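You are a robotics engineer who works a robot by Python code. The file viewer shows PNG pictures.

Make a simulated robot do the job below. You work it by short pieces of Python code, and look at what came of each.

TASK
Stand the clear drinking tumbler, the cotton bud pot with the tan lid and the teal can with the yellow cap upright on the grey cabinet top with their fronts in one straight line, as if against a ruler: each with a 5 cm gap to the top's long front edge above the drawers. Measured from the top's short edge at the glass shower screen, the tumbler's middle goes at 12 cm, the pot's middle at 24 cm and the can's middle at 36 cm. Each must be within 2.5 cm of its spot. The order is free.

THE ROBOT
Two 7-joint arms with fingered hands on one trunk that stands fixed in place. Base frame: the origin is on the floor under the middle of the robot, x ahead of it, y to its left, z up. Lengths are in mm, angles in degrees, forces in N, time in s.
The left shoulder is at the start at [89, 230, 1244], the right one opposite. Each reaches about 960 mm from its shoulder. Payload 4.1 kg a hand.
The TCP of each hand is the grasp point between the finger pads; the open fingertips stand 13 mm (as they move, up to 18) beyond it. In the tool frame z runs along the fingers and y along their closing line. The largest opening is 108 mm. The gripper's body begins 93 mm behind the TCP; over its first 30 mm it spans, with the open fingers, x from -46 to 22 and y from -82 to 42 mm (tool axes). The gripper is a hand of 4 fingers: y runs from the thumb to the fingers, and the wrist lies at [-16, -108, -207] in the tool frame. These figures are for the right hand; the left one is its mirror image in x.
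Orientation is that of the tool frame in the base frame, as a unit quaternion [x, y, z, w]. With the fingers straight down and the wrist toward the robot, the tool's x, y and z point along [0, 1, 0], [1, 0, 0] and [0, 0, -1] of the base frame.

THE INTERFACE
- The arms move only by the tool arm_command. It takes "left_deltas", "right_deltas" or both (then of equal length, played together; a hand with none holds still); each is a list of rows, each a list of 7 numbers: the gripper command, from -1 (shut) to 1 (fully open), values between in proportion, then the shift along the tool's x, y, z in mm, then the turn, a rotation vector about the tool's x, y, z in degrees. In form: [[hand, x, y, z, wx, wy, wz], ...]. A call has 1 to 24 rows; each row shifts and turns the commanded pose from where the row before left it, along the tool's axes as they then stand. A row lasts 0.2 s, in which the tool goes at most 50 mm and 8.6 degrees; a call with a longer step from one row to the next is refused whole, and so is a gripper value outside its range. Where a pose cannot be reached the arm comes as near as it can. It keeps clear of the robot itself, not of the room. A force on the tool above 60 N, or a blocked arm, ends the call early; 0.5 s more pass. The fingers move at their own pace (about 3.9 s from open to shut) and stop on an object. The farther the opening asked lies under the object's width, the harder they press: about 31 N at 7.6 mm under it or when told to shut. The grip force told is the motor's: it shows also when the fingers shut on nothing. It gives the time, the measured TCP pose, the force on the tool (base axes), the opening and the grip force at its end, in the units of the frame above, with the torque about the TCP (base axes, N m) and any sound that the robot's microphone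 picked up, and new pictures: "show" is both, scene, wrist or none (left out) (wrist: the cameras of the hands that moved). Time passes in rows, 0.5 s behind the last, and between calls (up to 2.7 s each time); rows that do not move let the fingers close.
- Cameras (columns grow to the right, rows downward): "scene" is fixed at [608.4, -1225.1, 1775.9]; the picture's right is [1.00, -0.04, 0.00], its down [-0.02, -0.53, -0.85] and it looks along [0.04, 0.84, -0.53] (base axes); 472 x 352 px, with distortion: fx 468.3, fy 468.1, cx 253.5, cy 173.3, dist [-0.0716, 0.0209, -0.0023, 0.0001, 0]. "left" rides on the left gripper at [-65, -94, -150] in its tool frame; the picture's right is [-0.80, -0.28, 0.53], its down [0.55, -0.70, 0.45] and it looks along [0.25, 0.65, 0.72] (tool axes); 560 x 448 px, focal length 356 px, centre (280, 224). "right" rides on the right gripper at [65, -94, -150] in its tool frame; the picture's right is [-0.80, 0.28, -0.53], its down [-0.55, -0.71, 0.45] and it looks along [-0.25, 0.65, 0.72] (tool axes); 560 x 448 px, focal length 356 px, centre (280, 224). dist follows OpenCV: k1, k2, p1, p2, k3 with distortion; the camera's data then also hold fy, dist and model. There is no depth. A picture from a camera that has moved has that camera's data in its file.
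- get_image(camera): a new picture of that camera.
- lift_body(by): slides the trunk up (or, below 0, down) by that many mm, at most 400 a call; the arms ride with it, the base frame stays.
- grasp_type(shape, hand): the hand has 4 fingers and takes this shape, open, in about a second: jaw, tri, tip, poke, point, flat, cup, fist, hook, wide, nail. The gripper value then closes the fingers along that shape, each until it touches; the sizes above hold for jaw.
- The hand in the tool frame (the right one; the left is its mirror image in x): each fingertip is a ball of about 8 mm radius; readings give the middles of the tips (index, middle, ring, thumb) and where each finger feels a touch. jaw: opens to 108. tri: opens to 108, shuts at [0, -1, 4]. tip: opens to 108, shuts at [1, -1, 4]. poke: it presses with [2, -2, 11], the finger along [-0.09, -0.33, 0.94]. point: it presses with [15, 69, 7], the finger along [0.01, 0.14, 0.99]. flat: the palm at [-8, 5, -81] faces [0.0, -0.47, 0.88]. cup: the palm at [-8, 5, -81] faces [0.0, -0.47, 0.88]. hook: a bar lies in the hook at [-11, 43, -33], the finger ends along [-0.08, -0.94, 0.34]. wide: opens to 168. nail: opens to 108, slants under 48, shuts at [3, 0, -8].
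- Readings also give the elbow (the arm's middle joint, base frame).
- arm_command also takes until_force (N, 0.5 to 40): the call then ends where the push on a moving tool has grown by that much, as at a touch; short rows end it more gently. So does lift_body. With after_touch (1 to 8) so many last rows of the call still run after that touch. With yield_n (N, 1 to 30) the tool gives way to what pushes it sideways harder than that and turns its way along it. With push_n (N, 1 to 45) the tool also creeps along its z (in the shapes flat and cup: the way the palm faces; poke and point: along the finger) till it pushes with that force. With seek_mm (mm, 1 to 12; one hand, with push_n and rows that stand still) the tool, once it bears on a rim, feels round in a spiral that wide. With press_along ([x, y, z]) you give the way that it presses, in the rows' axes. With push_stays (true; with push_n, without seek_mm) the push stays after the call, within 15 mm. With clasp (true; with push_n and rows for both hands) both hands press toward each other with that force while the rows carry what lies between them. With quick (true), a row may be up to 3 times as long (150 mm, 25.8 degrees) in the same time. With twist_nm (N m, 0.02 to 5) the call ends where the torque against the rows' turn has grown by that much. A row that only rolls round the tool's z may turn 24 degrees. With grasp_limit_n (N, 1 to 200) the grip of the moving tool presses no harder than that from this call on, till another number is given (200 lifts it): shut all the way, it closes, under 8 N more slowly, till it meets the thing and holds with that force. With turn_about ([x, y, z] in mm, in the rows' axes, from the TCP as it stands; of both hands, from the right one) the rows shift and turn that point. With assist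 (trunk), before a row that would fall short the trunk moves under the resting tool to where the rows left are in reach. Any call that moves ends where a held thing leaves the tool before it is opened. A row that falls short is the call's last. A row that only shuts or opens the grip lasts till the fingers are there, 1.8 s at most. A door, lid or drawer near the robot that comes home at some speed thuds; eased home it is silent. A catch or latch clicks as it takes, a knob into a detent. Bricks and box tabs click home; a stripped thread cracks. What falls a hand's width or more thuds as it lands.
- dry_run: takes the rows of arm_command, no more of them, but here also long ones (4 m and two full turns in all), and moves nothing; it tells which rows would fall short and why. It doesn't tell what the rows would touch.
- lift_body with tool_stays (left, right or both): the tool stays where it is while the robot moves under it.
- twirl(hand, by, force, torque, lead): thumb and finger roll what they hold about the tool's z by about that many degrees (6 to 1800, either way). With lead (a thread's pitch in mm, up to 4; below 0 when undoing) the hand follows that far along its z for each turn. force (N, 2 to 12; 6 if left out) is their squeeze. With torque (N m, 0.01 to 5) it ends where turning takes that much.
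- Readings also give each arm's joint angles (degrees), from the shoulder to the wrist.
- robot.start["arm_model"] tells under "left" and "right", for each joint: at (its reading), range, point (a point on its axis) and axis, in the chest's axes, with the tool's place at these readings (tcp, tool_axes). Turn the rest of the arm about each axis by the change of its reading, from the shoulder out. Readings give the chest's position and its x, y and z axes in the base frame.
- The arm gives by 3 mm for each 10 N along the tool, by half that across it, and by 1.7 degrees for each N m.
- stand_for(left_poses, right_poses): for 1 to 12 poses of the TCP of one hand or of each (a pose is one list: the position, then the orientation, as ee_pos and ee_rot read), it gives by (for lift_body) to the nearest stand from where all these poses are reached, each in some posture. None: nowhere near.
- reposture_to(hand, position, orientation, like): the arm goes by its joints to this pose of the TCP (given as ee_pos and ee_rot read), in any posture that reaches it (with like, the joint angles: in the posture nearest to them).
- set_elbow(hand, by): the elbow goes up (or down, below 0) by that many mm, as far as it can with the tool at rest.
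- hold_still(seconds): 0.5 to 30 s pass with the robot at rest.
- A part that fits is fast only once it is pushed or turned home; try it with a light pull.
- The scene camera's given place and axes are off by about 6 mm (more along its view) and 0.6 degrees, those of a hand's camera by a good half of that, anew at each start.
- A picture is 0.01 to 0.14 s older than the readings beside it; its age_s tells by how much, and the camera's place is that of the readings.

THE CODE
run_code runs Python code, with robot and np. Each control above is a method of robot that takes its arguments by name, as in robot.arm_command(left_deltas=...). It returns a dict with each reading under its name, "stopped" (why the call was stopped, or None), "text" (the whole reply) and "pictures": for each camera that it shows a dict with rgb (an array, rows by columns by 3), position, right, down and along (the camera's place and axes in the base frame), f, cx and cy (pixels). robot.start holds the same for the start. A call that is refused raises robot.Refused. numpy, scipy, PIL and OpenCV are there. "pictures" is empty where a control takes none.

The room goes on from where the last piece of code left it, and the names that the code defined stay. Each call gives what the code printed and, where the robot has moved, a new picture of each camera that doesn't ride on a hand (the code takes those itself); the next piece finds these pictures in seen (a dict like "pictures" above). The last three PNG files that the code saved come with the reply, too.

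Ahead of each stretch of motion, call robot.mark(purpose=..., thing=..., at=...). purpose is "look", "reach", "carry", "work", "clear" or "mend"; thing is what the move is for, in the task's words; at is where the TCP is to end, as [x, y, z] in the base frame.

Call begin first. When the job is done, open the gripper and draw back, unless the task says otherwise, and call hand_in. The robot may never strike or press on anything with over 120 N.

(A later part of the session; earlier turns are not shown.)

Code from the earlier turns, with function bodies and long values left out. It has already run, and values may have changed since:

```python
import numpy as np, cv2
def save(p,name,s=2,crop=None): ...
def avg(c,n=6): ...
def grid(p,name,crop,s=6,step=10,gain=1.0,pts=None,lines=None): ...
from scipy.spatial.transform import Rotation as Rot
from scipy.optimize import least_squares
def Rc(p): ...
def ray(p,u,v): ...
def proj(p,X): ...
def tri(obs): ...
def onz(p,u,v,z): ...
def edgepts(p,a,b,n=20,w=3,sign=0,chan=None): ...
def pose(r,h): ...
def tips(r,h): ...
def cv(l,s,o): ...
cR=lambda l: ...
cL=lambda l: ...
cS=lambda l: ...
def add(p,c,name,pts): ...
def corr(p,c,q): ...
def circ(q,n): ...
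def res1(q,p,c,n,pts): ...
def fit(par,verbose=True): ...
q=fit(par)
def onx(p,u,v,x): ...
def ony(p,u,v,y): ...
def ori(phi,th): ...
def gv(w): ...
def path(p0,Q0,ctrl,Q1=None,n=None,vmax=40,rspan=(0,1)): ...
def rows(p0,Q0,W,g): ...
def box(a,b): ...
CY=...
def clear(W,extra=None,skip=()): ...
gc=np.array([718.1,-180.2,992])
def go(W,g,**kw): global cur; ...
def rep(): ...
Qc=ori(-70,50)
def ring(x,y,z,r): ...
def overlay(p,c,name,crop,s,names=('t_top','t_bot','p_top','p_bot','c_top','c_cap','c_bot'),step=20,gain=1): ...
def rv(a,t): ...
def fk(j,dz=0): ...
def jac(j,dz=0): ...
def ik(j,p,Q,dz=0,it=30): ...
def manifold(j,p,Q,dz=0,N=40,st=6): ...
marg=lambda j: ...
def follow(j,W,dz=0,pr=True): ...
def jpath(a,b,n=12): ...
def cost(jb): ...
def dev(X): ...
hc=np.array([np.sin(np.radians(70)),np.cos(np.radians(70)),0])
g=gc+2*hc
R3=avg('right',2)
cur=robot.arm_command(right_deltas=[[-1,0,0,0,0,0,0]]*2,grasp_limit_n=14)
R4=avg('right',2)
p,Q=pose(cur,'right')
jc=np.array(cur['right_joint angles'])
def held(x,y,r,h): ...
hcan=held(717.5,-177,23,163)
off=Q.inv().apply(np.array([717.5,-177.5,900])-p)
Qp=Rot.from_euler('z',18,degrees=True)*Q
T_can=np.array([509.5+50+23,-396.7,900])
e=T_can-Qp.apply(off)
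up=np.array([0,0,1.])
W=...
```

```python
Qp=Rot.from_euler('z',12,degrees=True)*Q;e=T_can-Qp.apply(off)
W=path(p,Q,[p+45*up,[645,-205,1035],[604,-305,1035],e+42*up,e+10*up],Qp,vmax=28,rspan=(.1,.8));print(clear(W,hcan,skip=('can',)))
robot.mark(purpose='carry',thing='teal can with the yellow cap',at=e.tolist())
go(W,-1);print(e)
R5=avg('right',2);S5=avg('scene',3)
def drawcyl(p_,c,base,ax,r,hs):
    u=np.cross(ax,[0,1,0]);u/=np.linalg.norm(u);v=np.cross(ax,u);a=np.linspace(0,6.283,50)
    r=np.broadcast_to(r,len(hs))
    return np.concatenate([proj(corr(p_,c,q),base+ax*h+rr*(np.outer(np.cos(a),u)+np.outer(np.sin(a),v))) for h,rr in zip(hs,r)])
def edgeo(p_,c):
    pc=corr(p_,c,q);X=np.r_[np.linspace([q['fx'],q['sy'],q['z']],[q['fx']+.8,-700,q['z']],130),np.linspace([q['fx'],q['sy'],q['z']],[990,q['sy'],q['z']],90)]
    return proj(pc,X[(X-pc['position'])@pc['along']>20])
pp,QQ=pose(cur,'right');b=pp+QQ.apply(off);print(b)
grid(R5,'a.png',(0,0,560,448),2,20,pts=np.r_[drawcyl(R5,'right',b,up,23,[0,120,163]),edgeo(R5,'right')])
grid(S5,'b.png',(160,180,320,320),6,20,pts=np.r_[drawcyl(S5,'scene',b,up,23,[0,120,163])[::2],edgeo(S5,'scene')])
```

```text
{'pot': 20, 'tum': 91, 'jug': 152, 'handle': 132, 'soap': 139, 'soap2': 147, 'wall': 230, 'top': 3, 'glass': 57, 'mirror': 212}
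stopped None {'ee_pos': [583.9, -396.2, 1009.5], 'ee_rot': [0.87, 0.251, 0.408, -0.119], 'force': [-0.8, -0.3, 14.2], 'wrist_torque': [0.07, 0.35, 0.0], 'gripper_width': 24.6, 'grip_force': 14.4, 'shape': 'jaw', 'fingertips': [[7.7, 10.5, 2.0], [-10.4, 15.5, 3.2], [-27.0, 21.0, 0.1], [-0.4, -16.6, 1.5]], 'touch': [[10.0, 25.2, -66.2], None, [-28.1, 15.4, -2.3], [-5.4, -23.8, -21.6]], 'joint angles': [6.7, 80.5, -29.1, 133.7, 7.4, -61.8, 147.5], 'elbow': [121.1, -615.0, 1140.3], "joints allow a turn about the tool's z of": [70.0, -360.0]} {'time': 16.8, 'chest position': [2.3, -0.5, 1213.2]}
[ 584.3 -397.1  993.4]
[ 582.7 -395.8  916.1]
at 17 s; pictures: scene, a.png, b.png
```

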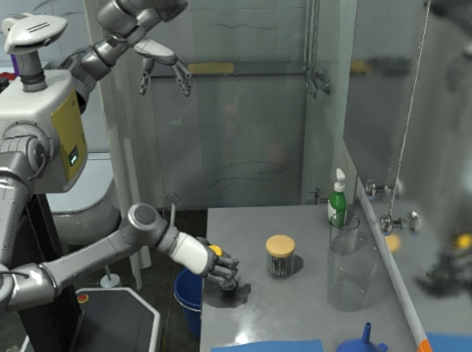

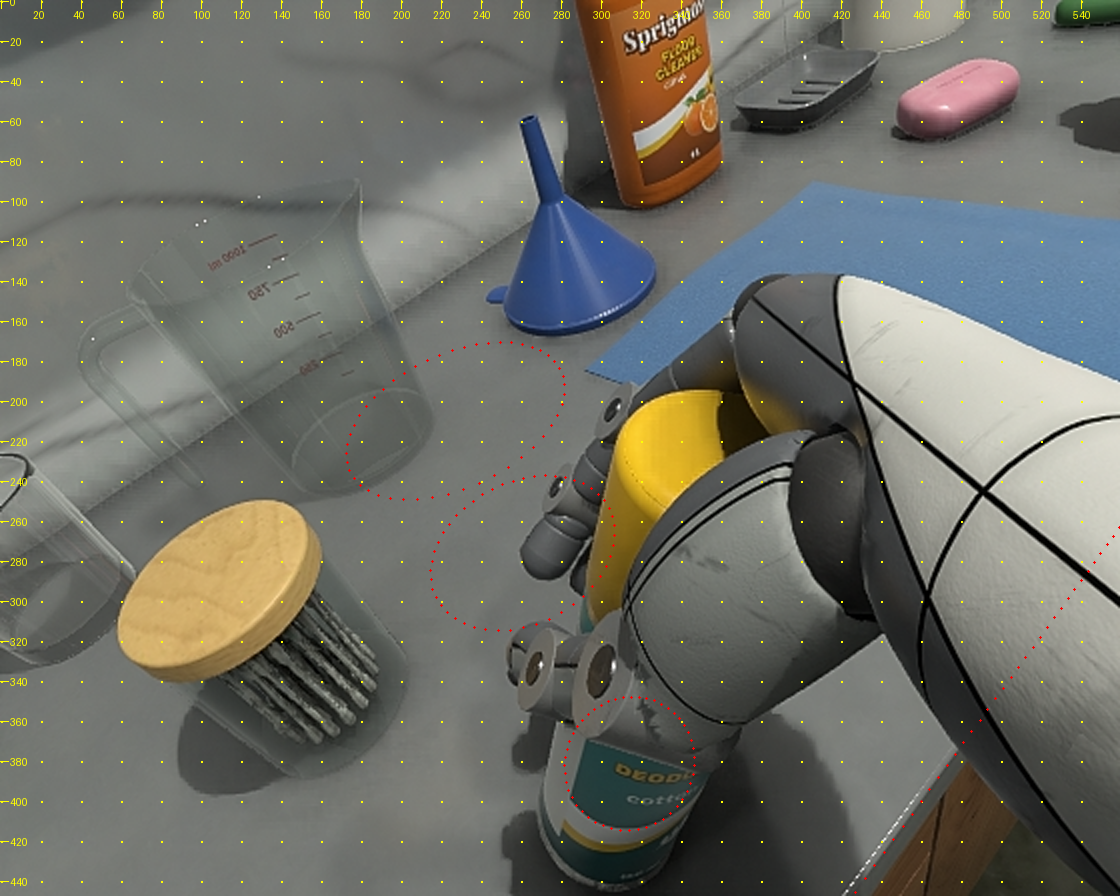

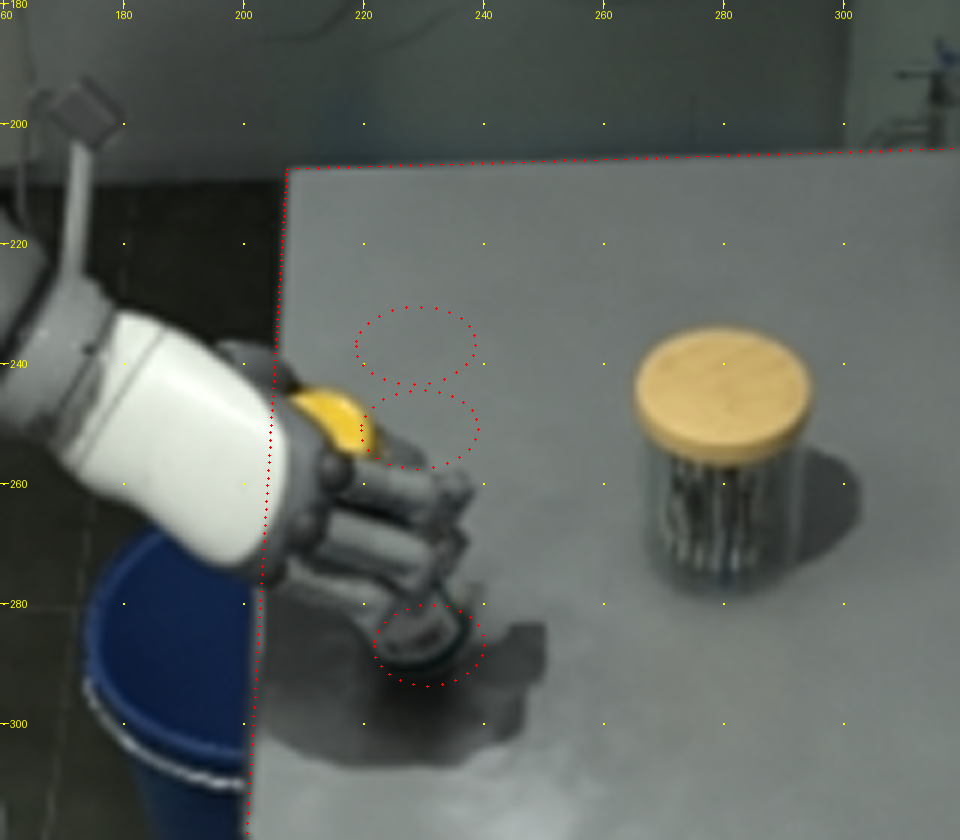

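```python
grid(R5,'a.png',(250,180,400,448),5,10)
grid(S5,'b.png',(195,235,255,305),14,5,gain=1.5)
L5=avg('left',2);save(L5,'c.png',2)
```

```text
at 17 s; pictures: a.png, b.png, c.png
```

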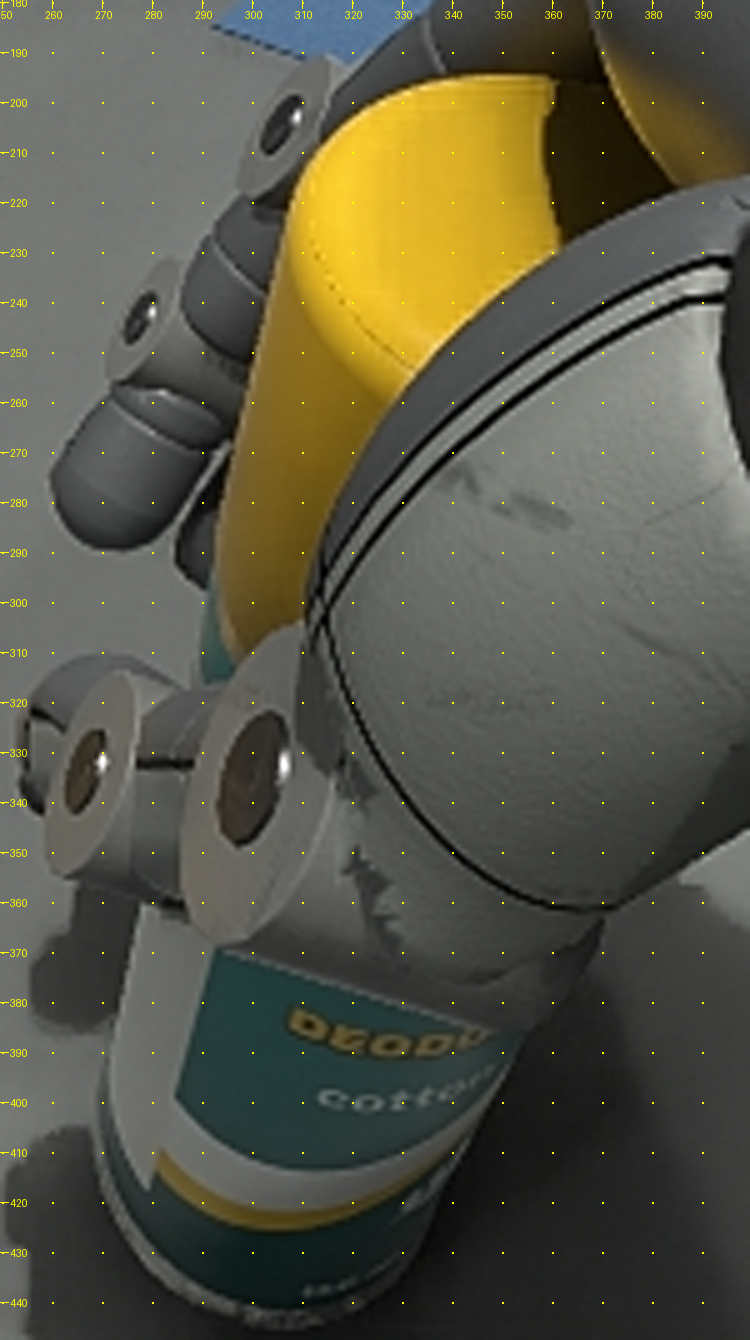

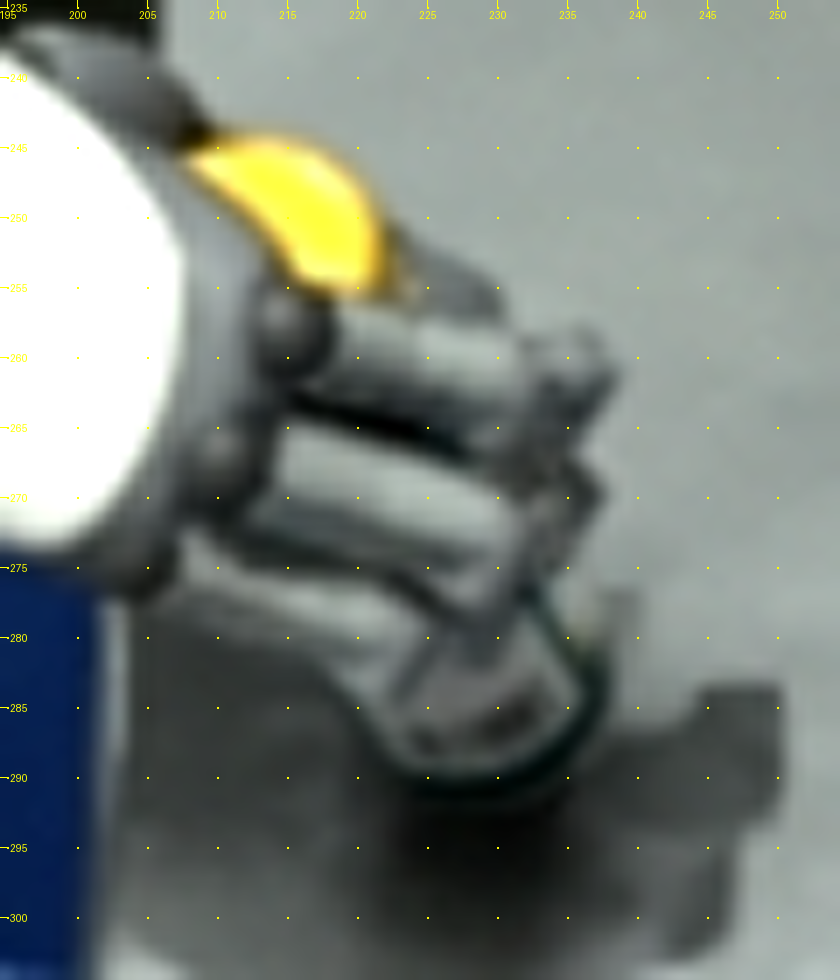

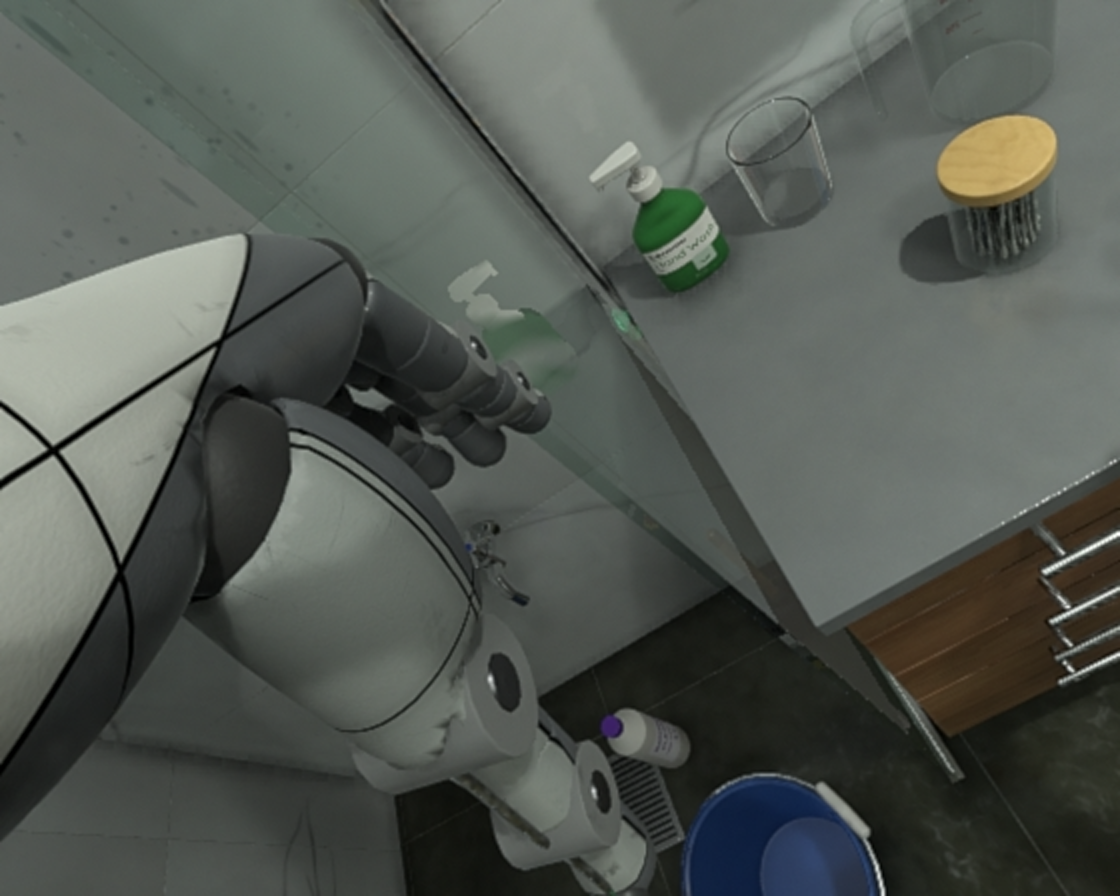

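```python
def hull(p_,c,base,ax,prof):
    u=np.cross(ax,[0,1,0]);u/=np.linalg.norm(u);v=np.cross(ax,u);a=np.linspace(0,6.283,90)
    X=np.concatenate([base+ax*h+rr*(np.outer(np.cos(a),u)+np.outer(np.sin(a),v)) for h,rr in prof])
    from scipy.spatial import ConvexHull
    U=proj(corr(p_,c,q),X);H=ConvexHull(U);return H.equations,U[H.vertices]
def fitcyl(obs,prof,x0,ontable=False):
    def un(x): a=np.array([x[3]/100,x[4]/100,1]);return x[:3],a/np.linalg.norm(a)
    def f(x):
        b,a=un(x);r=[]
        for p_,c,pts in obs:
            eq,_=hull(p_,c,b,a,prof);r.append((np.array(pts)@eq[:,:2].T+eq[:,2]).max(1))
        if ontable: r.append([b[2]-prof[0][1]*np.hypot(a[0],a[1])-900])
        return np.concatenate(r)
    s=least_squares(f,x0,diff_step=None,loss='soft_l1');b,a=un(s.x)
    print('base',b,'axis*100',a*100,'tilt',np.degrees(np.arccos(a[2])),'low',b[2]-prof[0][1]*np.hypot(a[0],a[1]),'res',s.fun);return b,a
CAN=[(0,21.5),(3,23),(159,23),(162,21.5),(163.5,19)]
oR=cv([(550,77),(470,74),(400,88),(340,125),(300,180),(270,300),(240,420),(215,560),(200,660),(138,915),(112,1040),(98,1130),(115,1220),(180,1295),(280,1330),(370,1305),(425,1240),(480,1130),(520,1050)],5,(250,180))
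oS=cv([(215,138),(270,132),(330,152),(380,205),(545,600),(600,680),(598,735),(545,785),(470,803),(410,785),(360,710)],14,(195,235))
b,a=fitcyl([(R5,'right',oR),(S5,'scene',oS)],CAN,[580,-375,910,-25,-25])
print('tool',QQ.inv().apply(b-pp),QQ.inv().apply(b+163*a-pp),QQ.inv().apply(a)*100)
for t in cur['right_touch']+cur['right_fingertips']:
    if t: d=pp+QQ.apply(t)-b;print(t,'h',d@a,'r',np.linalg.norm(d-(d@a)*a),QQ.inv().apply(d-(d@a)*a))
grid(R5,'a.png',(200,150,460,448),3,20,pts=drawcyl(R5,'right',b,a,23,[0,120,163]))
```

```text
base [ 576.3 -377.1  911.4] axis*100 [-21.  -32.5  92.2] tilt 22.73121284918205 low 903.116189461211 res [-0.1  0.1  0.3  0.3 -0.6 -0.3  0.7 -0.2 -1.4  0.3  0.2 -0.1  0.5  0.1  0.1  0.2  0.3 -0.1 -0.3  1.1  1.1  0.9  0.9 -2.2  0.4  1.7  1.4  0.9  0.3
 -0.9]
tool [-73.1 -20.   65.6] [  6.1   6.2 -74.5] [ 48.6  16.1 -85.9]
[10.0, 25.2, -66.2] h 160.8483057075619 r 20.95112520802258 [ 4.9 19.3  6.4]
[-28.1, 15.4, -2.3] h 85.86336898936314 r 22.605463869590523 [ 3.3 21.6  5.9]
[-5.4, -23.8, -21.6] h 107.17376172541901 r 26.64855669922873 [ 15.6 -21.    4.9]
[7.7, 10.5, 2.0] h 98.77574368581557 r 41.72222405109364 [32.8 14.6 21.3]
[-10.4, 15.5, 3.2] h 89.75412537777466 r 31.996048981591912 [19.1 21.1 14.7]
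[-27.0, 21.0, 0.1] h 85.2359207182864 r 28.74130064504412 [ 4.7 27.3  7.7]
[-0.4, -16.6, 1.5] h 90.91439159870205 r 33.691271538606905 [ 28.5 -11.2  14. ]
at 17 s; pictures: a.png
```

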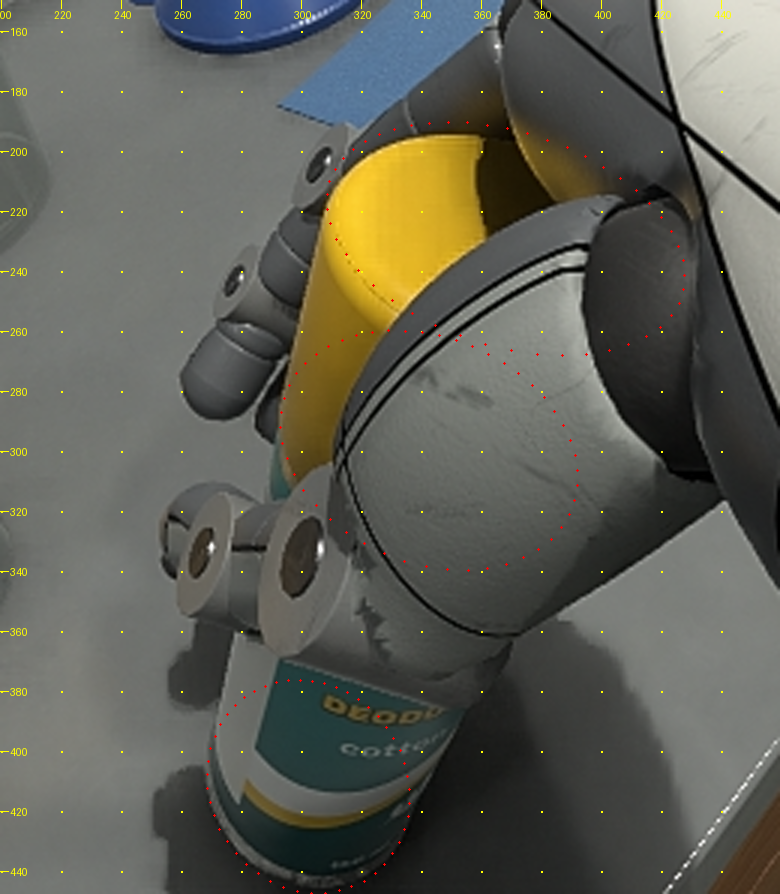

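```python
p,Q=pose(cur,'right');jc=np.array(cur['right_joint angles'])
off=Q.inv().apply(b-p);axt=Q.inv().apply(a)
w=np.cross(a,up);w=w/np.linalg.norm(w)*np.arccos(a[2])
W=[]
for f,lift in zip([0.03,.12,.27,.45,.63,.8,.93,1],[1.5,3,3,3,3,3,3,3]):
    Rf=Rot.from_rotvec(w*f);aa=Rf.apply(a);bb=b+(T_can-b)*f;bb[2]=903+lift+21.5*np.hypot(aa[0],aa[1])
    W.append((bb-(Rf*Q).apply(off),Rf*Q))
follow(jc,W);print(clear(W,skip=('can',)))
print(robot.dry_run(right_deltas=rows(p,Q,W,-1))['text']);print(W[-1][0]+W[-1][1].apply(cur['right_fingertips']))
print(robot.dry_run(right_deltas=[[-1,0,0,0,0,0,0]])['text']);print(tips(cur,'right'))
```

```text
[ 584.7 -395.8 1010.8] [  7.9  80.5 -29.7 133.2   8.3 -62.1 146.7] [ 124.4 -610.8 1141.2] 11
[ 587.2 -394.6 1011.9] [ 10.3  80.6 -31.3 133.5   9.8 -64.3 144.9] [ 132.6 -610.1 1143.7] 11
[ 591.3 -392.6 1010.9] [ 14.2  80.2 -33.9 133.5  11.7 -67.8 142. ] [ 146.  -608.  1144.4] 10
[ 596.2 -390.2 1009.3] [ 18.6  79.3 -36.9 133.3  13.7 -72.1 138.4] [ 162.3 -604.4 1143.4] 11
[ 601.2 -387.9 1007.1] [ 22.7  78.  -39.7 132.9  15.2 -76.4 134.9] [ 178.6 -599.9 1141. ] 11
[ 605.8 -385.7 1004.6] [ 26.3  76.6 -42.1 132.2  16.4 -80.3 131.7] [ 194.1 -594.7 1138.1] 12
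[ 609.3 -384.  1002.4] [ 28.9  75.3 -44.  131.6  17.  -83.2 129.3] [ 205.8 -590.2 1135.7] 12
[ 611.2 -383.2 1001.1] [ 30.2  74.7 -44.9 131.2  17.3 -84.7 128.1] [ 212.  -587.6 1134.3] 13
{'pot': 67, 'tum': 255, 'jug': 137, 'handle': 204, 'soap': 343, 'soap2': 360, 'wall': 325, 'top': 71, 'glass': 240, 'mirror': 273}
every row is in reach
right fingertips at the last pose, as now bent (base frame): [[624.0, -389.0, 998.0], [614.0, -400.0, 989.0], [605.0, -416.0, 985.0], [603.0, -371.0, 991.0]]
[[ 623.1 -387.2 1004.8]
 [ 614.2 -401.1  995.8]
 [ 604.5 -415.2  991.2]
 [ 602.5 -369.6  996.9]]
every row is in reach
right fingertips at the last pose, as now bent (base frame): [[596.0, -403.0, 1007.0], [589.0, -411.0, 993.0], [581.0, -424.0, 982.0], [577.0, -383.0, 1002.0]]
[[ 595.  -401.6 1014.1]
 [ 588.6 -411.5  999.4]
 [ 580.6 -423.1  988.6]
 [ 575.8 -381.7 1008.3]]
at 17 s; pictures: scene
```

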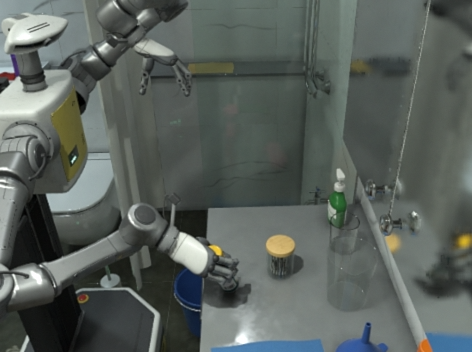

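```python
import re,ast
def cmdpose():
    A=[];B=[];F=np.array(cur['right_fingertips'])
    for d in ([0,0,0],[400,0,0],[0,400,0],[0,0,400],[-400,0,0],[0,-400,0]):
        t=robot.dry_run(right_deltas=[[-1]+d+[0,0,0]])['text']
        B+=ast.literal_eval(re.search(r'base frame\): (\[\[.*\]\])',t).group(1));A+=list(F+d)
    A=np.array(A);B=np.array(B);Qx,rs=Rot.align_vectors(B-B.mean(0),A-A.mean(0));assert rs<6,rs
    return B.mean(0)-Qx.apply(A.mean(0)),Qx
CMD=cmdpose();print(CMD[0],np.degrees((CMD[1]*Q.inv()).as_rotvec()))
def go(W,g,**kw):
    global cur,CMD
    cur=robot.arm_command(right_deltas=rows(*CMD,W,g),**kw);rep()
    CMD=W[-1]
    if cur['stopped'] or 'out of reach' in cur['text'] or kw.get('until_force'): CMD=cmdpose()
robot.mark(purpose='mend',thing='teal can with the yellow cap',at=(W[-1][0]-4*up).tolist())
go(W,-1)
R6=avg('right',2);S6=avg('scene',3)
pp,QQ=pose(cur,'right');b=pp+QQ.apply(off);a=QQ.apply(axt);print(b,a*100)
grid(R6,'a.png',(200,150,460,448),4,20,pts=drawcyl(R6,'right',b,a,23,[0,120,163]))
grid(S6,'b.png',(195,225,265,305),12,5,gain=1.5,pts=drawcyl(S6,'scene',b,a,23,[0,120,163]))
```

```text
[ 584.6 -396.9 1003.1] [-0.2  0.3  0. ]
stopped None {'ee_pos': [611.3, -384.0, 1002.2], 'ee_rot': [0.917, 0.299, 0.265, 0.002], 'force': [0.4, 0.2, -2.5], 'wrist_torque': [-0.01, -0.07, 0.02], 'gripper_width': 19.6, 'grip_force': 14.0, 'shape': 'jaw', 'fingertips': [[7.8, 9.7, 2.0], [-9.8, 11.7, 2.6], [-28.3, 20.5, -0.2], [-0.2, -14.4, 1.1]], 'touch': [[9.2, 25.6, -64.8], [-14.2, 7.5, -1.0], [-27.7, 15.6, -0.6], [-4.0, -21.8, -27.4]], 'joint angles': [29.6, 74.1, -44.0, 132.4, 16.8, -86.5, 127.9], 'elbow': [212.4, -589.3, 1131.4], "joints allow a turn about the tool's z of": [50.0, -360.0]} {'time': 19.0, 'chest position': [4.6, -3.1, 1213.0]}
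[ 582.5 -397.6  907.2] [  0.    0.2 100. ]
at 19 s; pictures: scene, a.png, b.png
```

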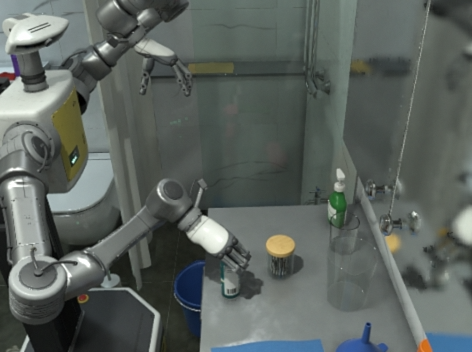

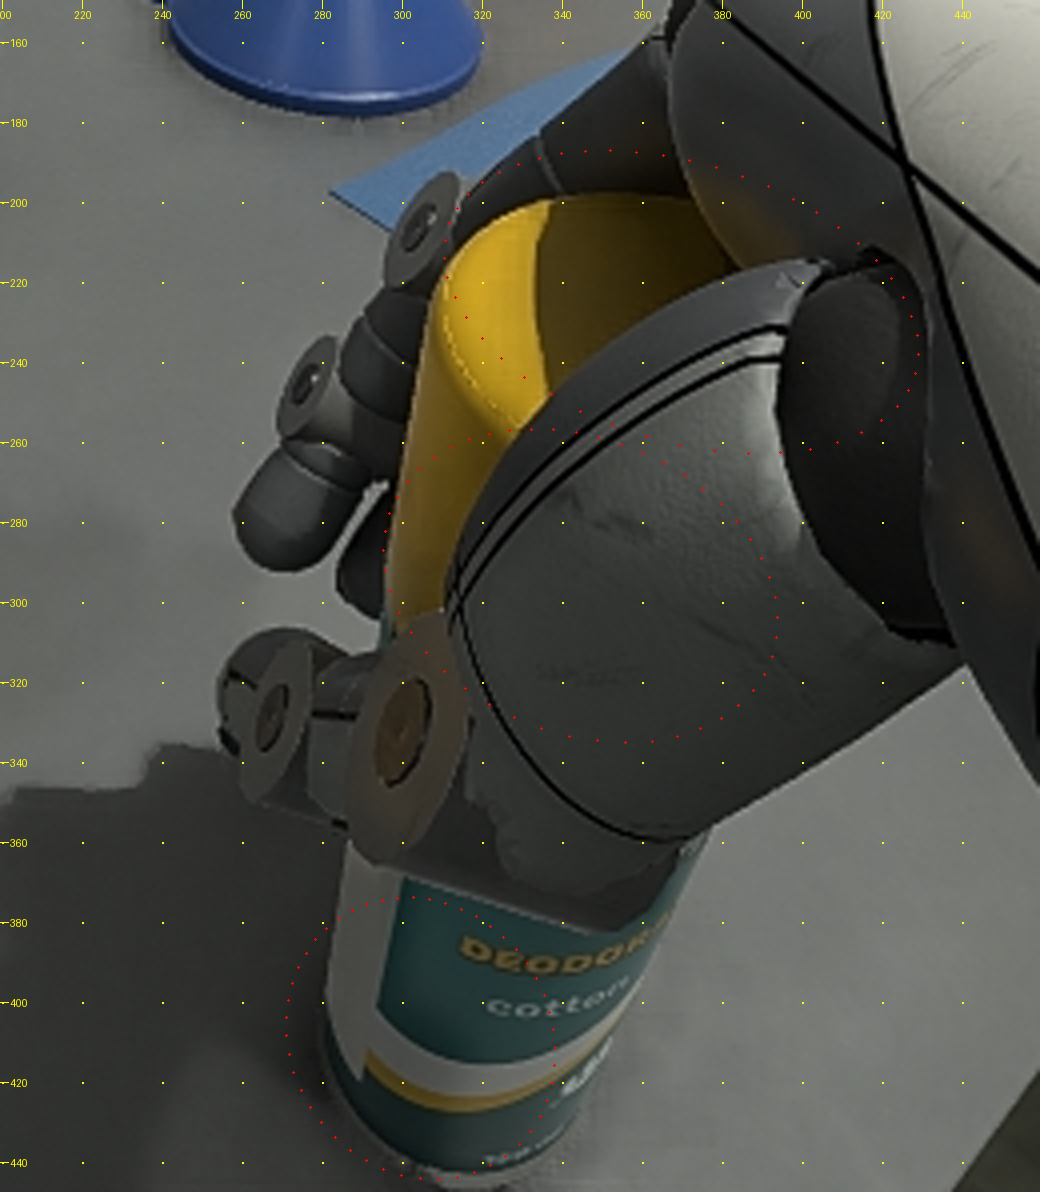

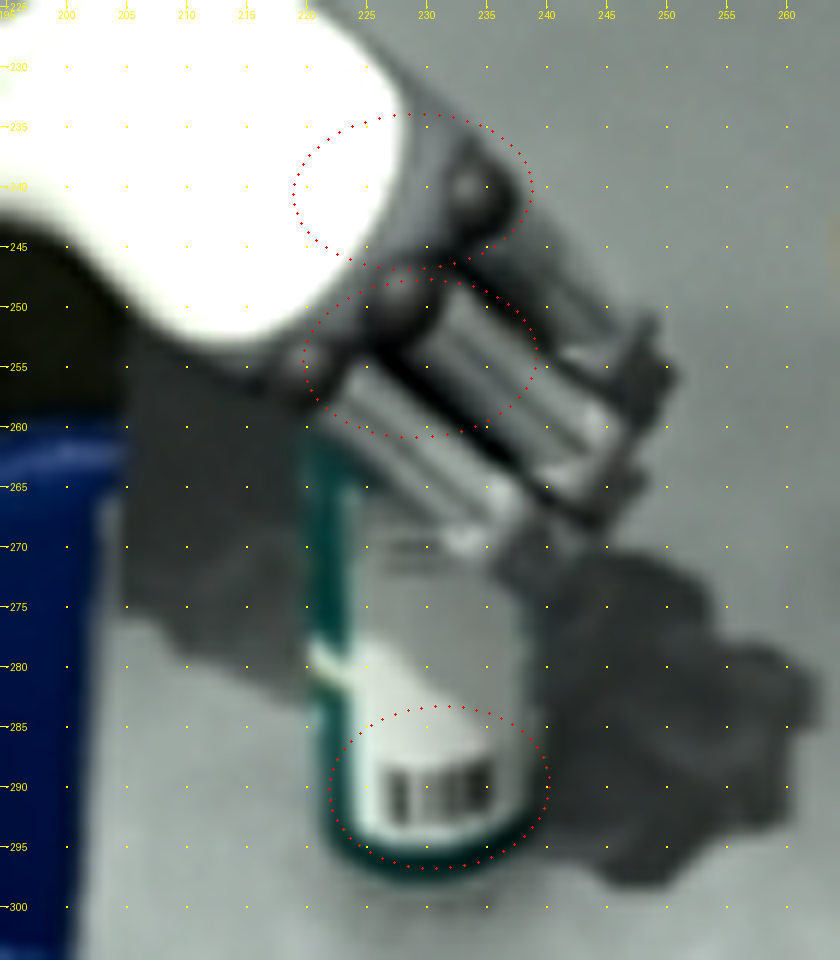

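```python
oR=cv([(680,198),(610,191),(540,200),(480,228),(440,275),(418,370),(400,470),(385,570),(345,850),(333,930),(323,1020),(335,1095),(385,1158),(450,1188),(540,1175),(585,1110),(630,1015),(680,905)],4,(200,150))
oS=cv([(303,450),(307,600),(315,750),(325,840),(370,878),(430,888),(495,868),(532,820),(535,700),(535,630)],12,(195,225))
b,a=fitcyl([(R6,'right',oR),(S6,'scene',oS)],CAN,[580,-397,905,1,1])
```

```text
base [ 577.4 -401.3  904.6] axis*100 [ 3.2  3.3 99.9] tilt 2.6090952706944632 low 903.6380130507089 res [ 0.4  0.2 -0.1 -0.1 -0.6 -0.2  0.6  0.7  0.5  0.6 -0.2 -0.1 -0.3  0.   1.2 -0.2  0.5  0.9 -0.4 -0.5 -0.9 -0.4  0.1  0.4  0.8  0.8  0.7  0.6]
at 19 s; pictures: none, as the robot has not moved
```

```python
p,Q=pose(cur,'right');off=Q.inv().apply(b-p);axt=Q.inv().apply(a)
w=np.cross(a,up)*0.9;W=[]
for f,z in[(.35,904.3),(.7,904),(1,903.3),(1,902),(1,901),(1,900),(1,899),(1,898),(1,897)]:
    Rf=Rot.from_rotvec(w*f);bb=b+(T_can-b)*f;bb[2]=z;W.append((bb-(Rf*Q).apply(off),Rf*Q))
robot.mark(purpose='carry',thing='teal can with the yellow cap',at=W[-4][0].tolist())
go(W,-1,until_force=3.5);print(CMD[0])
R7=avg('right',2);S7=avg('scene',3)
pp,QQ=pose(cur,'right');b=pp+QQ.apply(off);a=QQ.apply(axt);print(b,a*100)
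grid(R7,'a.png',(200,150,460,448),4,20,pts=drawcyl(R7,'right',T_can,up,23,[0,120,163]))
grid(S7,'b.png',(195,225,265,305),12,5,gain=1.5,pts=drawcyl(S7,'scene',T_can,up,23,[0,120,163]))
```

```text
stopped stopped in row 7 (right hand): the force on the tool changed by as much as was asked; the commanded pose now lies on the row's line, as far along as the tool got {'ee_pos': [613.3, -382.2, 1000.2], 'ee_rot': [0.913, 0.296, 0.28, -0.008], 'force': [-0.3, -0.8, -0.8], 'wrist_torque': [0.0, 0.0, 0.02], 'gripper_width': 19.6, 'grip_force': 13.9, 'shape': 'jaw', 'fingertips': [[7.8, 9.7, 2.0], [-9.8, 11.7, 2.6], [-27.7, 19.7, 0.6], [-0.1, -14.4, 0.4]], 'touch': [[8.6, 24.3, -64.3], [-14.3, 7.1, -1.7], [-28.1, 15.1, -0.9], [-3.8, -22.6, -27.5]], 'joint angles': [29.1, 74.8, -43.8, 132.1, 16.4, -84.2, 129.7], 'elbow': [209.7, -589.7, 1133.1], "joints allow a turn about the tool's z of": [60.0, -360.0]} {'time': 21.0, 'chest position': [4.2, -2.2, 1211.7]}
[ 613.4 -382.  1000.4]
[ 581.8 -396.8  901.4] [  0.8   0.4 100. ]
at 21 s; pictures: scene, a.png, b.png
```

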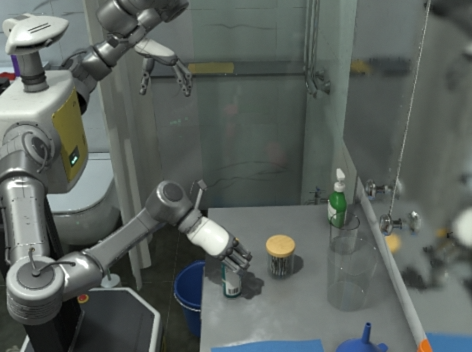

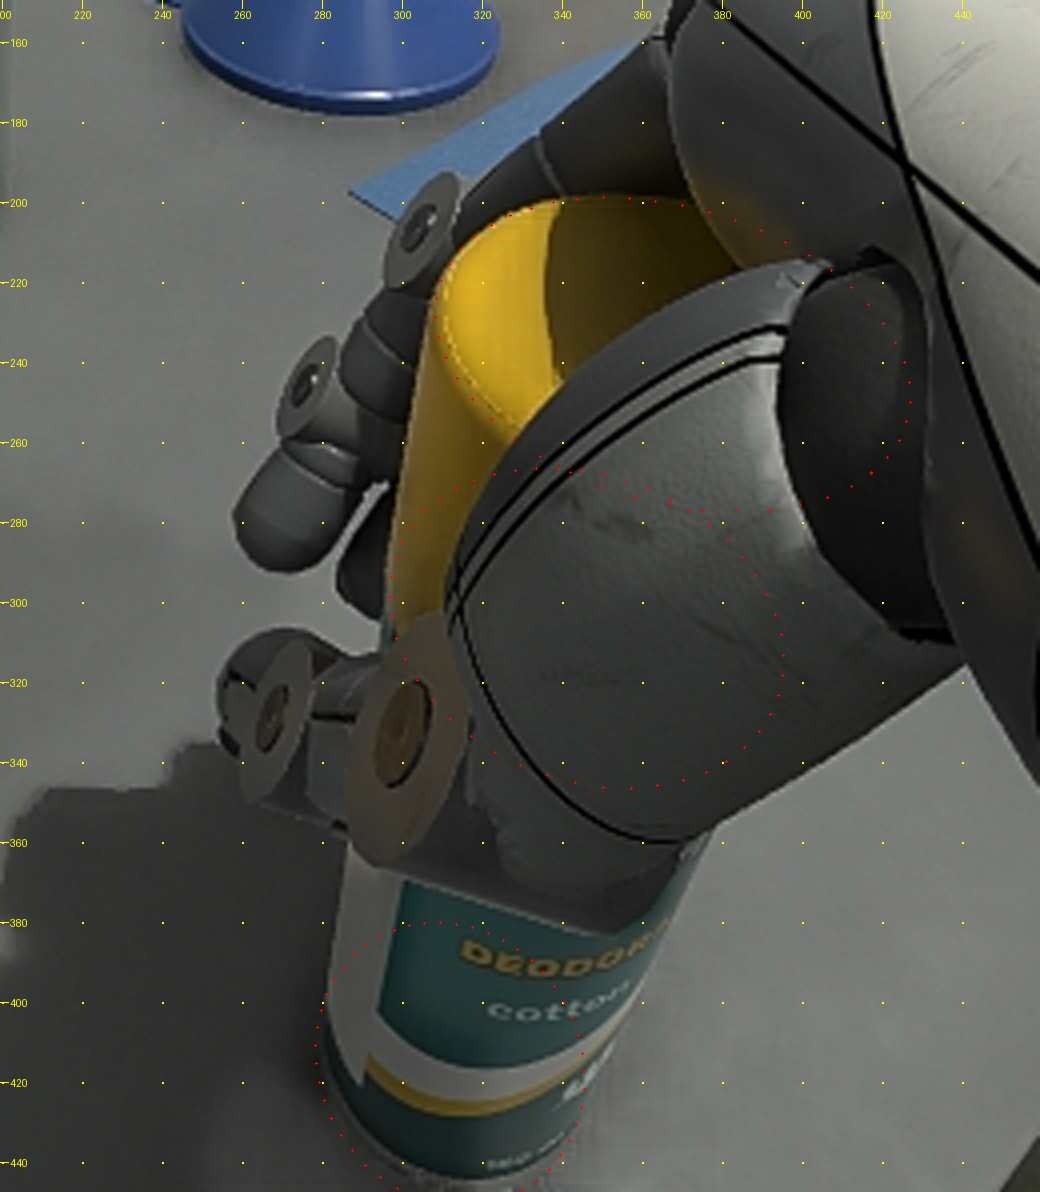

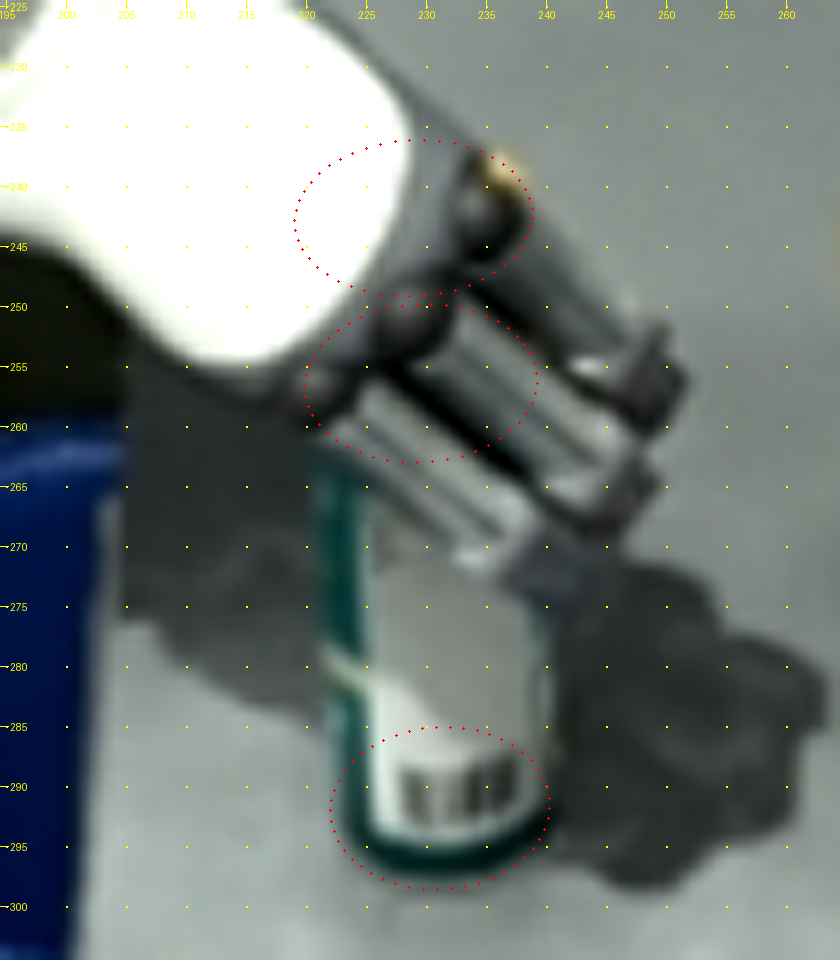

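```python
robot.mark(purpose='clear',thing='teal can with the yellow cap',at=(CMD[0]+105*up).tolist())
go([CMD]*2,gv(100))
R8=avg('right',2)
grid(R8,'a.png',(0,0,560,448),2,20,pts=drawcyl(R8,'right',T_can,up,23,[0,120,163]))
```

```text
stopped None {'ee_pos': [613.4, -382.2, 1000.7], 'ee_rot': [0.912, 0.296, 0.283, -0.008], 'force': [0.0, -0.3, 1.1], 'mean force': [-0.09, -0.58, 1.04], 'wrist_torque': [-0.04, 0.08, 0.01], 'gripper_width': 99.6, 'grip_force': 0.1, 'shape': 'jaw', 'fingertips': [[7.5, 58.4, 4.7], [-9.9, 56.8, 4.0], [-28.0, 59.1, 0.3], [-6.9, -56.3, 3.1]], 'joint angles': [28.9, 74.7, -43.8, 132.1, 15.9, -84.0, 129.9], 'elbow': [207.7, -591.2, 1131.1], "joints allow a turn about the tool's z of": [60.0, -360.0]} {'time': 23.4, 'chest position': [3.8, -2.0, 1211.8]}
at 23 s; pictures: scene, a.png
```

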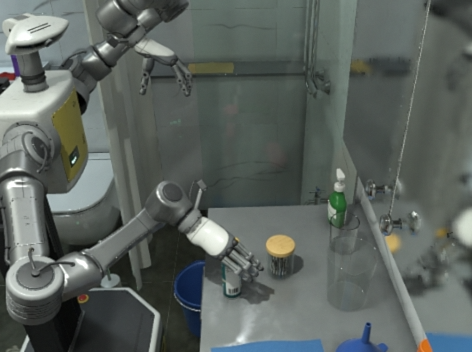

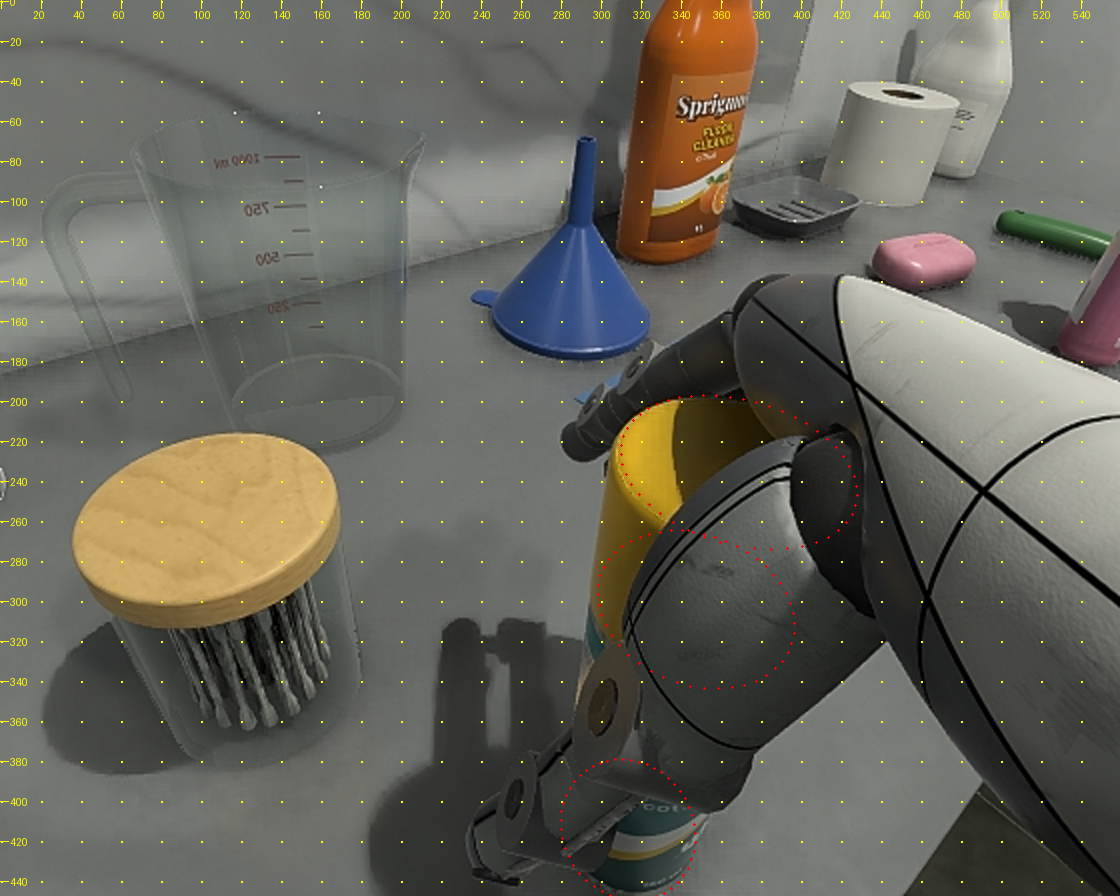

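```python
CY['can']=(583,-396,23,1065)
Qd=ori(-8,0)
gp=np.array([709.7,-326.1,968])+Qd.apply([5.5,0,0])
p,Q=CMD
W=path(p,Q,[p+105*up,gp+135*up,gp+55*up],Qd,vmax=30,rspan=(.25,.9),n=14)
follow(np.array(cur['right_joint angles']),W);print([clear([w])['can'] for w in W],clear(W))
t=robot.dry_run(right_deltas=rows(p,Q,W,1))['text'];print(t)
assert 'every row' in t
robot.mark(purpose='reach',thing='cotton bud pot with the tan lid',at=gp.tolist())
go(W,gv(100))
R9=avg('right',2);overlay(R9,'right','a.png',(0,0,560,448),2,names=('t_top','t_bot','p_top','p_bot'))
```

```text
[ 613.4 -382.  1003.8] [ 29.3  74.6 -43.8 131.6  16.4 -83.9 129.6] [ 210.6 -589.6 1130.1] 12
[ 613.6 -381.8 1013.7] [ 30.1  75.2 -43.2 132.2  17.9 -84.5 129.3] [ 212.1 -590.4 1135.6] 12
[ 614.5 -381.2 1030.3] [ 31.6  76.  -42.1 132.9  20.4 -85.6 128.6] [ 215.2 -591.1 1144.4] 11
[ 617.6 -379.3 1053.3] [ 34.2  76.7 -40.9 133.5  23.8 -87.3 127.6] [ 221.8 -590.7 1155.3] 11
[ 624.  -375.3 1075.3] [ 38.3  78.1 -40.3 132.8  29.8 -86.1 121.5] [ 228.9 -590.6 1174. ] 11
[ 635.6 -368.  1093.9] [ 43.7  78.6 -40.8 130.4  36.7 -84.3 111.8] [ 241.8 -586.9 1190.9] 14
[ 653.2 -356.8 1103.5] [ 49.3  76.8 -42.6 126.3  42.  -83.2 101.9] [ 262.9 -577.4 1198.5] 18
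[ 672.8 -344.4 1102.8] [ 54.   73.9 -45.  121.4  45.8 -82.2  92.1] [ 286.1 -564.7 1200.6] 23
[ 690.5 -333.2 1093.2] [ 57.5  70.9 -47.7 116.5  48.7 -80.8  82.7] [ 307.  -551.3 1200.1] 28
[ 702.5 -325.7 1074.9] [ 59.5  68.5 -50.2 112.2  51.1 -79.1  73.8] [ 321.9 -540.2 1197.4] 32
[ 708.4 -322.  1052.8] [ 60.6  66.7 -52.6 108.9  53.5 -77.4  65.2] [ 332.  -531.9 1194.1] 35
[ 710.1 -320.9 1036.3] [ 59.9  65.8 -53.6 107.9  52.9 -76.2  63.6] [ 333.9 -529.7 1187.5] 36
[ 710.4 -320.7 1026.3] [ 59.1  65.5 -54.  107.8  51.9 -75.5  63.9] [ 333.3 -529.5 1182.4] 36
[ 710.5 -320.7 1023. ] [ 58.8  65.4 -54.1 107.7  51.5 -75.3  64. ] [ 333.1 -529.4 1180.7] 36
[0, 7, 11, 15, 26, 31, 40, 52, 60, 62, 61, 59, 51, 49] {'can': 0, 'pot': 24, 'tum': 95, 'jug': 38, 'handle': 67, 'soap': 182, 'soap2': 207, 'wall': 203, 'top': 73, 'glass': 189, 'mirror': 101}
every row is in reach
right fingertips at the last pose, as now bent (base frame): [[769.0, -321.0, 1018.0], [766.0, -339.0, 1019.0], [765.0, -357.0, 1023.0], [653.0, -320.0, 1020.0]]
stopped None {'ee_pos': [709.7, -320.7, 1022.6], 'ee_rot': [0.754, 0.657, 0.0, -0.002], 'force': [0.3, 0.0, 0.1], 'wrist_torque': [-0.01, 0.02, 0.02], 'gripper_width': 99.5, 'grip_force': 0.1, 'shape': 'jaw', 'fingertips': [[7.5, 58.4, 4.7], [-9.9, 56.8, 4.0], [-28.0, 59.1, 0.3], [-6.9, -56.3, 3.1]], 'joint angles': [58.5, 65.7, -53.6, 108.7, 51.5, -75.7, 64.3], 'elbow': [330.9, -531.1, 1180.2], "joints allow a turn about the tool's z of": [130.0, -140.0]} {'time': 26.7, 'chest position': [3.8, -1.6, 1211.6]}
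at 27 s; pictures: scene, a.png
```

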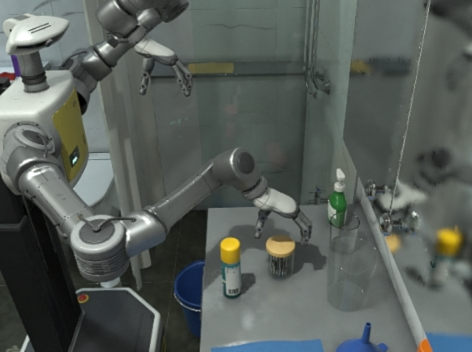

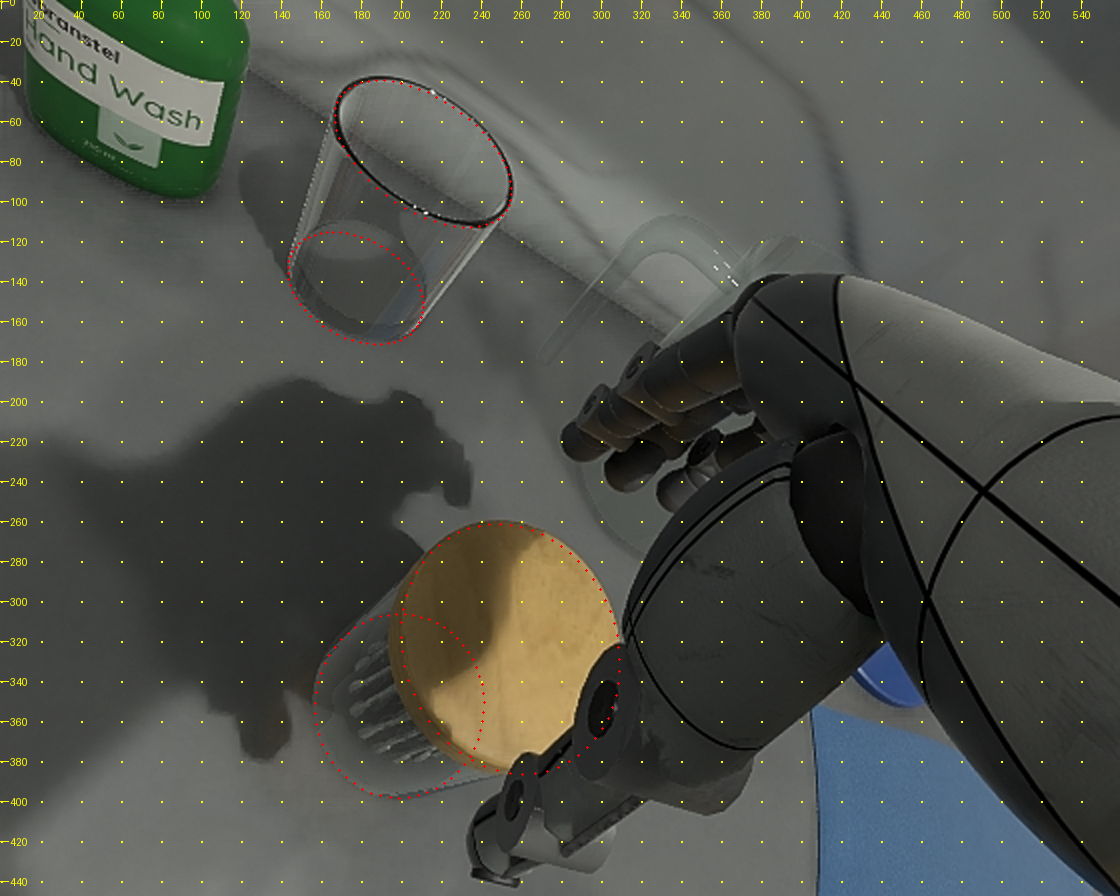

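```python
gp=gp+[0.8,-0.5,0]
go(path(*CMD,[gp],n=5),gv(100))
assert not cur['stopped'] and np.linalg.norm(cur['right_force'])<4 and 'right_touch' not in cur
go([CMD]*2,-1,grasp_limit_n=11)
R10=avg('right',2);overlay(R10,'right','a.png',(0,0,560,448),2,names=('t_top','t_bot','p_top','p_bot'))
```

```text
stopped None {'ee_pos': [711.8, -321.7, 969.2], 'ee_rot': [0.754, 0.657, 0.0, -0.002], 'force': [-0.2, 0.5, 0.2], 'wrist_torque': [0.02, 0.03, -0.01], 'gripper_width': 99.5, 'grip_force': 0.1, 'shape': 'jaw', 'fingertips': [[7.5, 58.4, 4.7], [-9.9, 56.8, 4.0], [-28.0, 59.1, 0.3], [-6.9, -56.3, 3.1]], 'joint angles': [53.7, 63.4, -55.2, 107.1, 45.9, -71.9, 65.5], 'elbow': [324.2, -528.1, 1149.0], "joints allow a turn about the tool's z of": [130.0, -140.0]} {'time': 28.1, 'chest position': [3.6, -1.7, 1211.6]}
stopped None {'ee_pos': [712.3, -322.0, 968.9], 'ee_rot': [0.754, 0.657, 0.0, -0.002], 'force': [0.1, -0.7, -0.3], 'mean force': [0.0, 0.03, 0.15], 'wrist_torque': [-0.06, -0.01, -0.01], 'gripper_width': 65.1, 'grip_force': 11.5, 'shape': 'jaw', 'fingertips': [[8.9, 40.0, 3.3], [-9.8, 42.3, 4.2], [-27.8, 34.8, -0.9], [-3.8, -41.3, 3.1]], 'touch': [[7.3, 34.5, 4.1], [-8.4, 35.7, 4.4], [-23.7, 29.9, -0.1], [-3.3, -35.5, 2.7]], 'joint angles': [53.7, 63.4, -55.2, 107.0, 45.9, -71.8, 65.4], 'elbow': [324.2, -528.1, 1149.0], "joints allow a turn about the tool's z of": [130.0, -140.0]} {'time': 31.0, 'chest position': [3.7, -1.6, 1211.6]}
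at 31 s; pictures: scene, a.png
```

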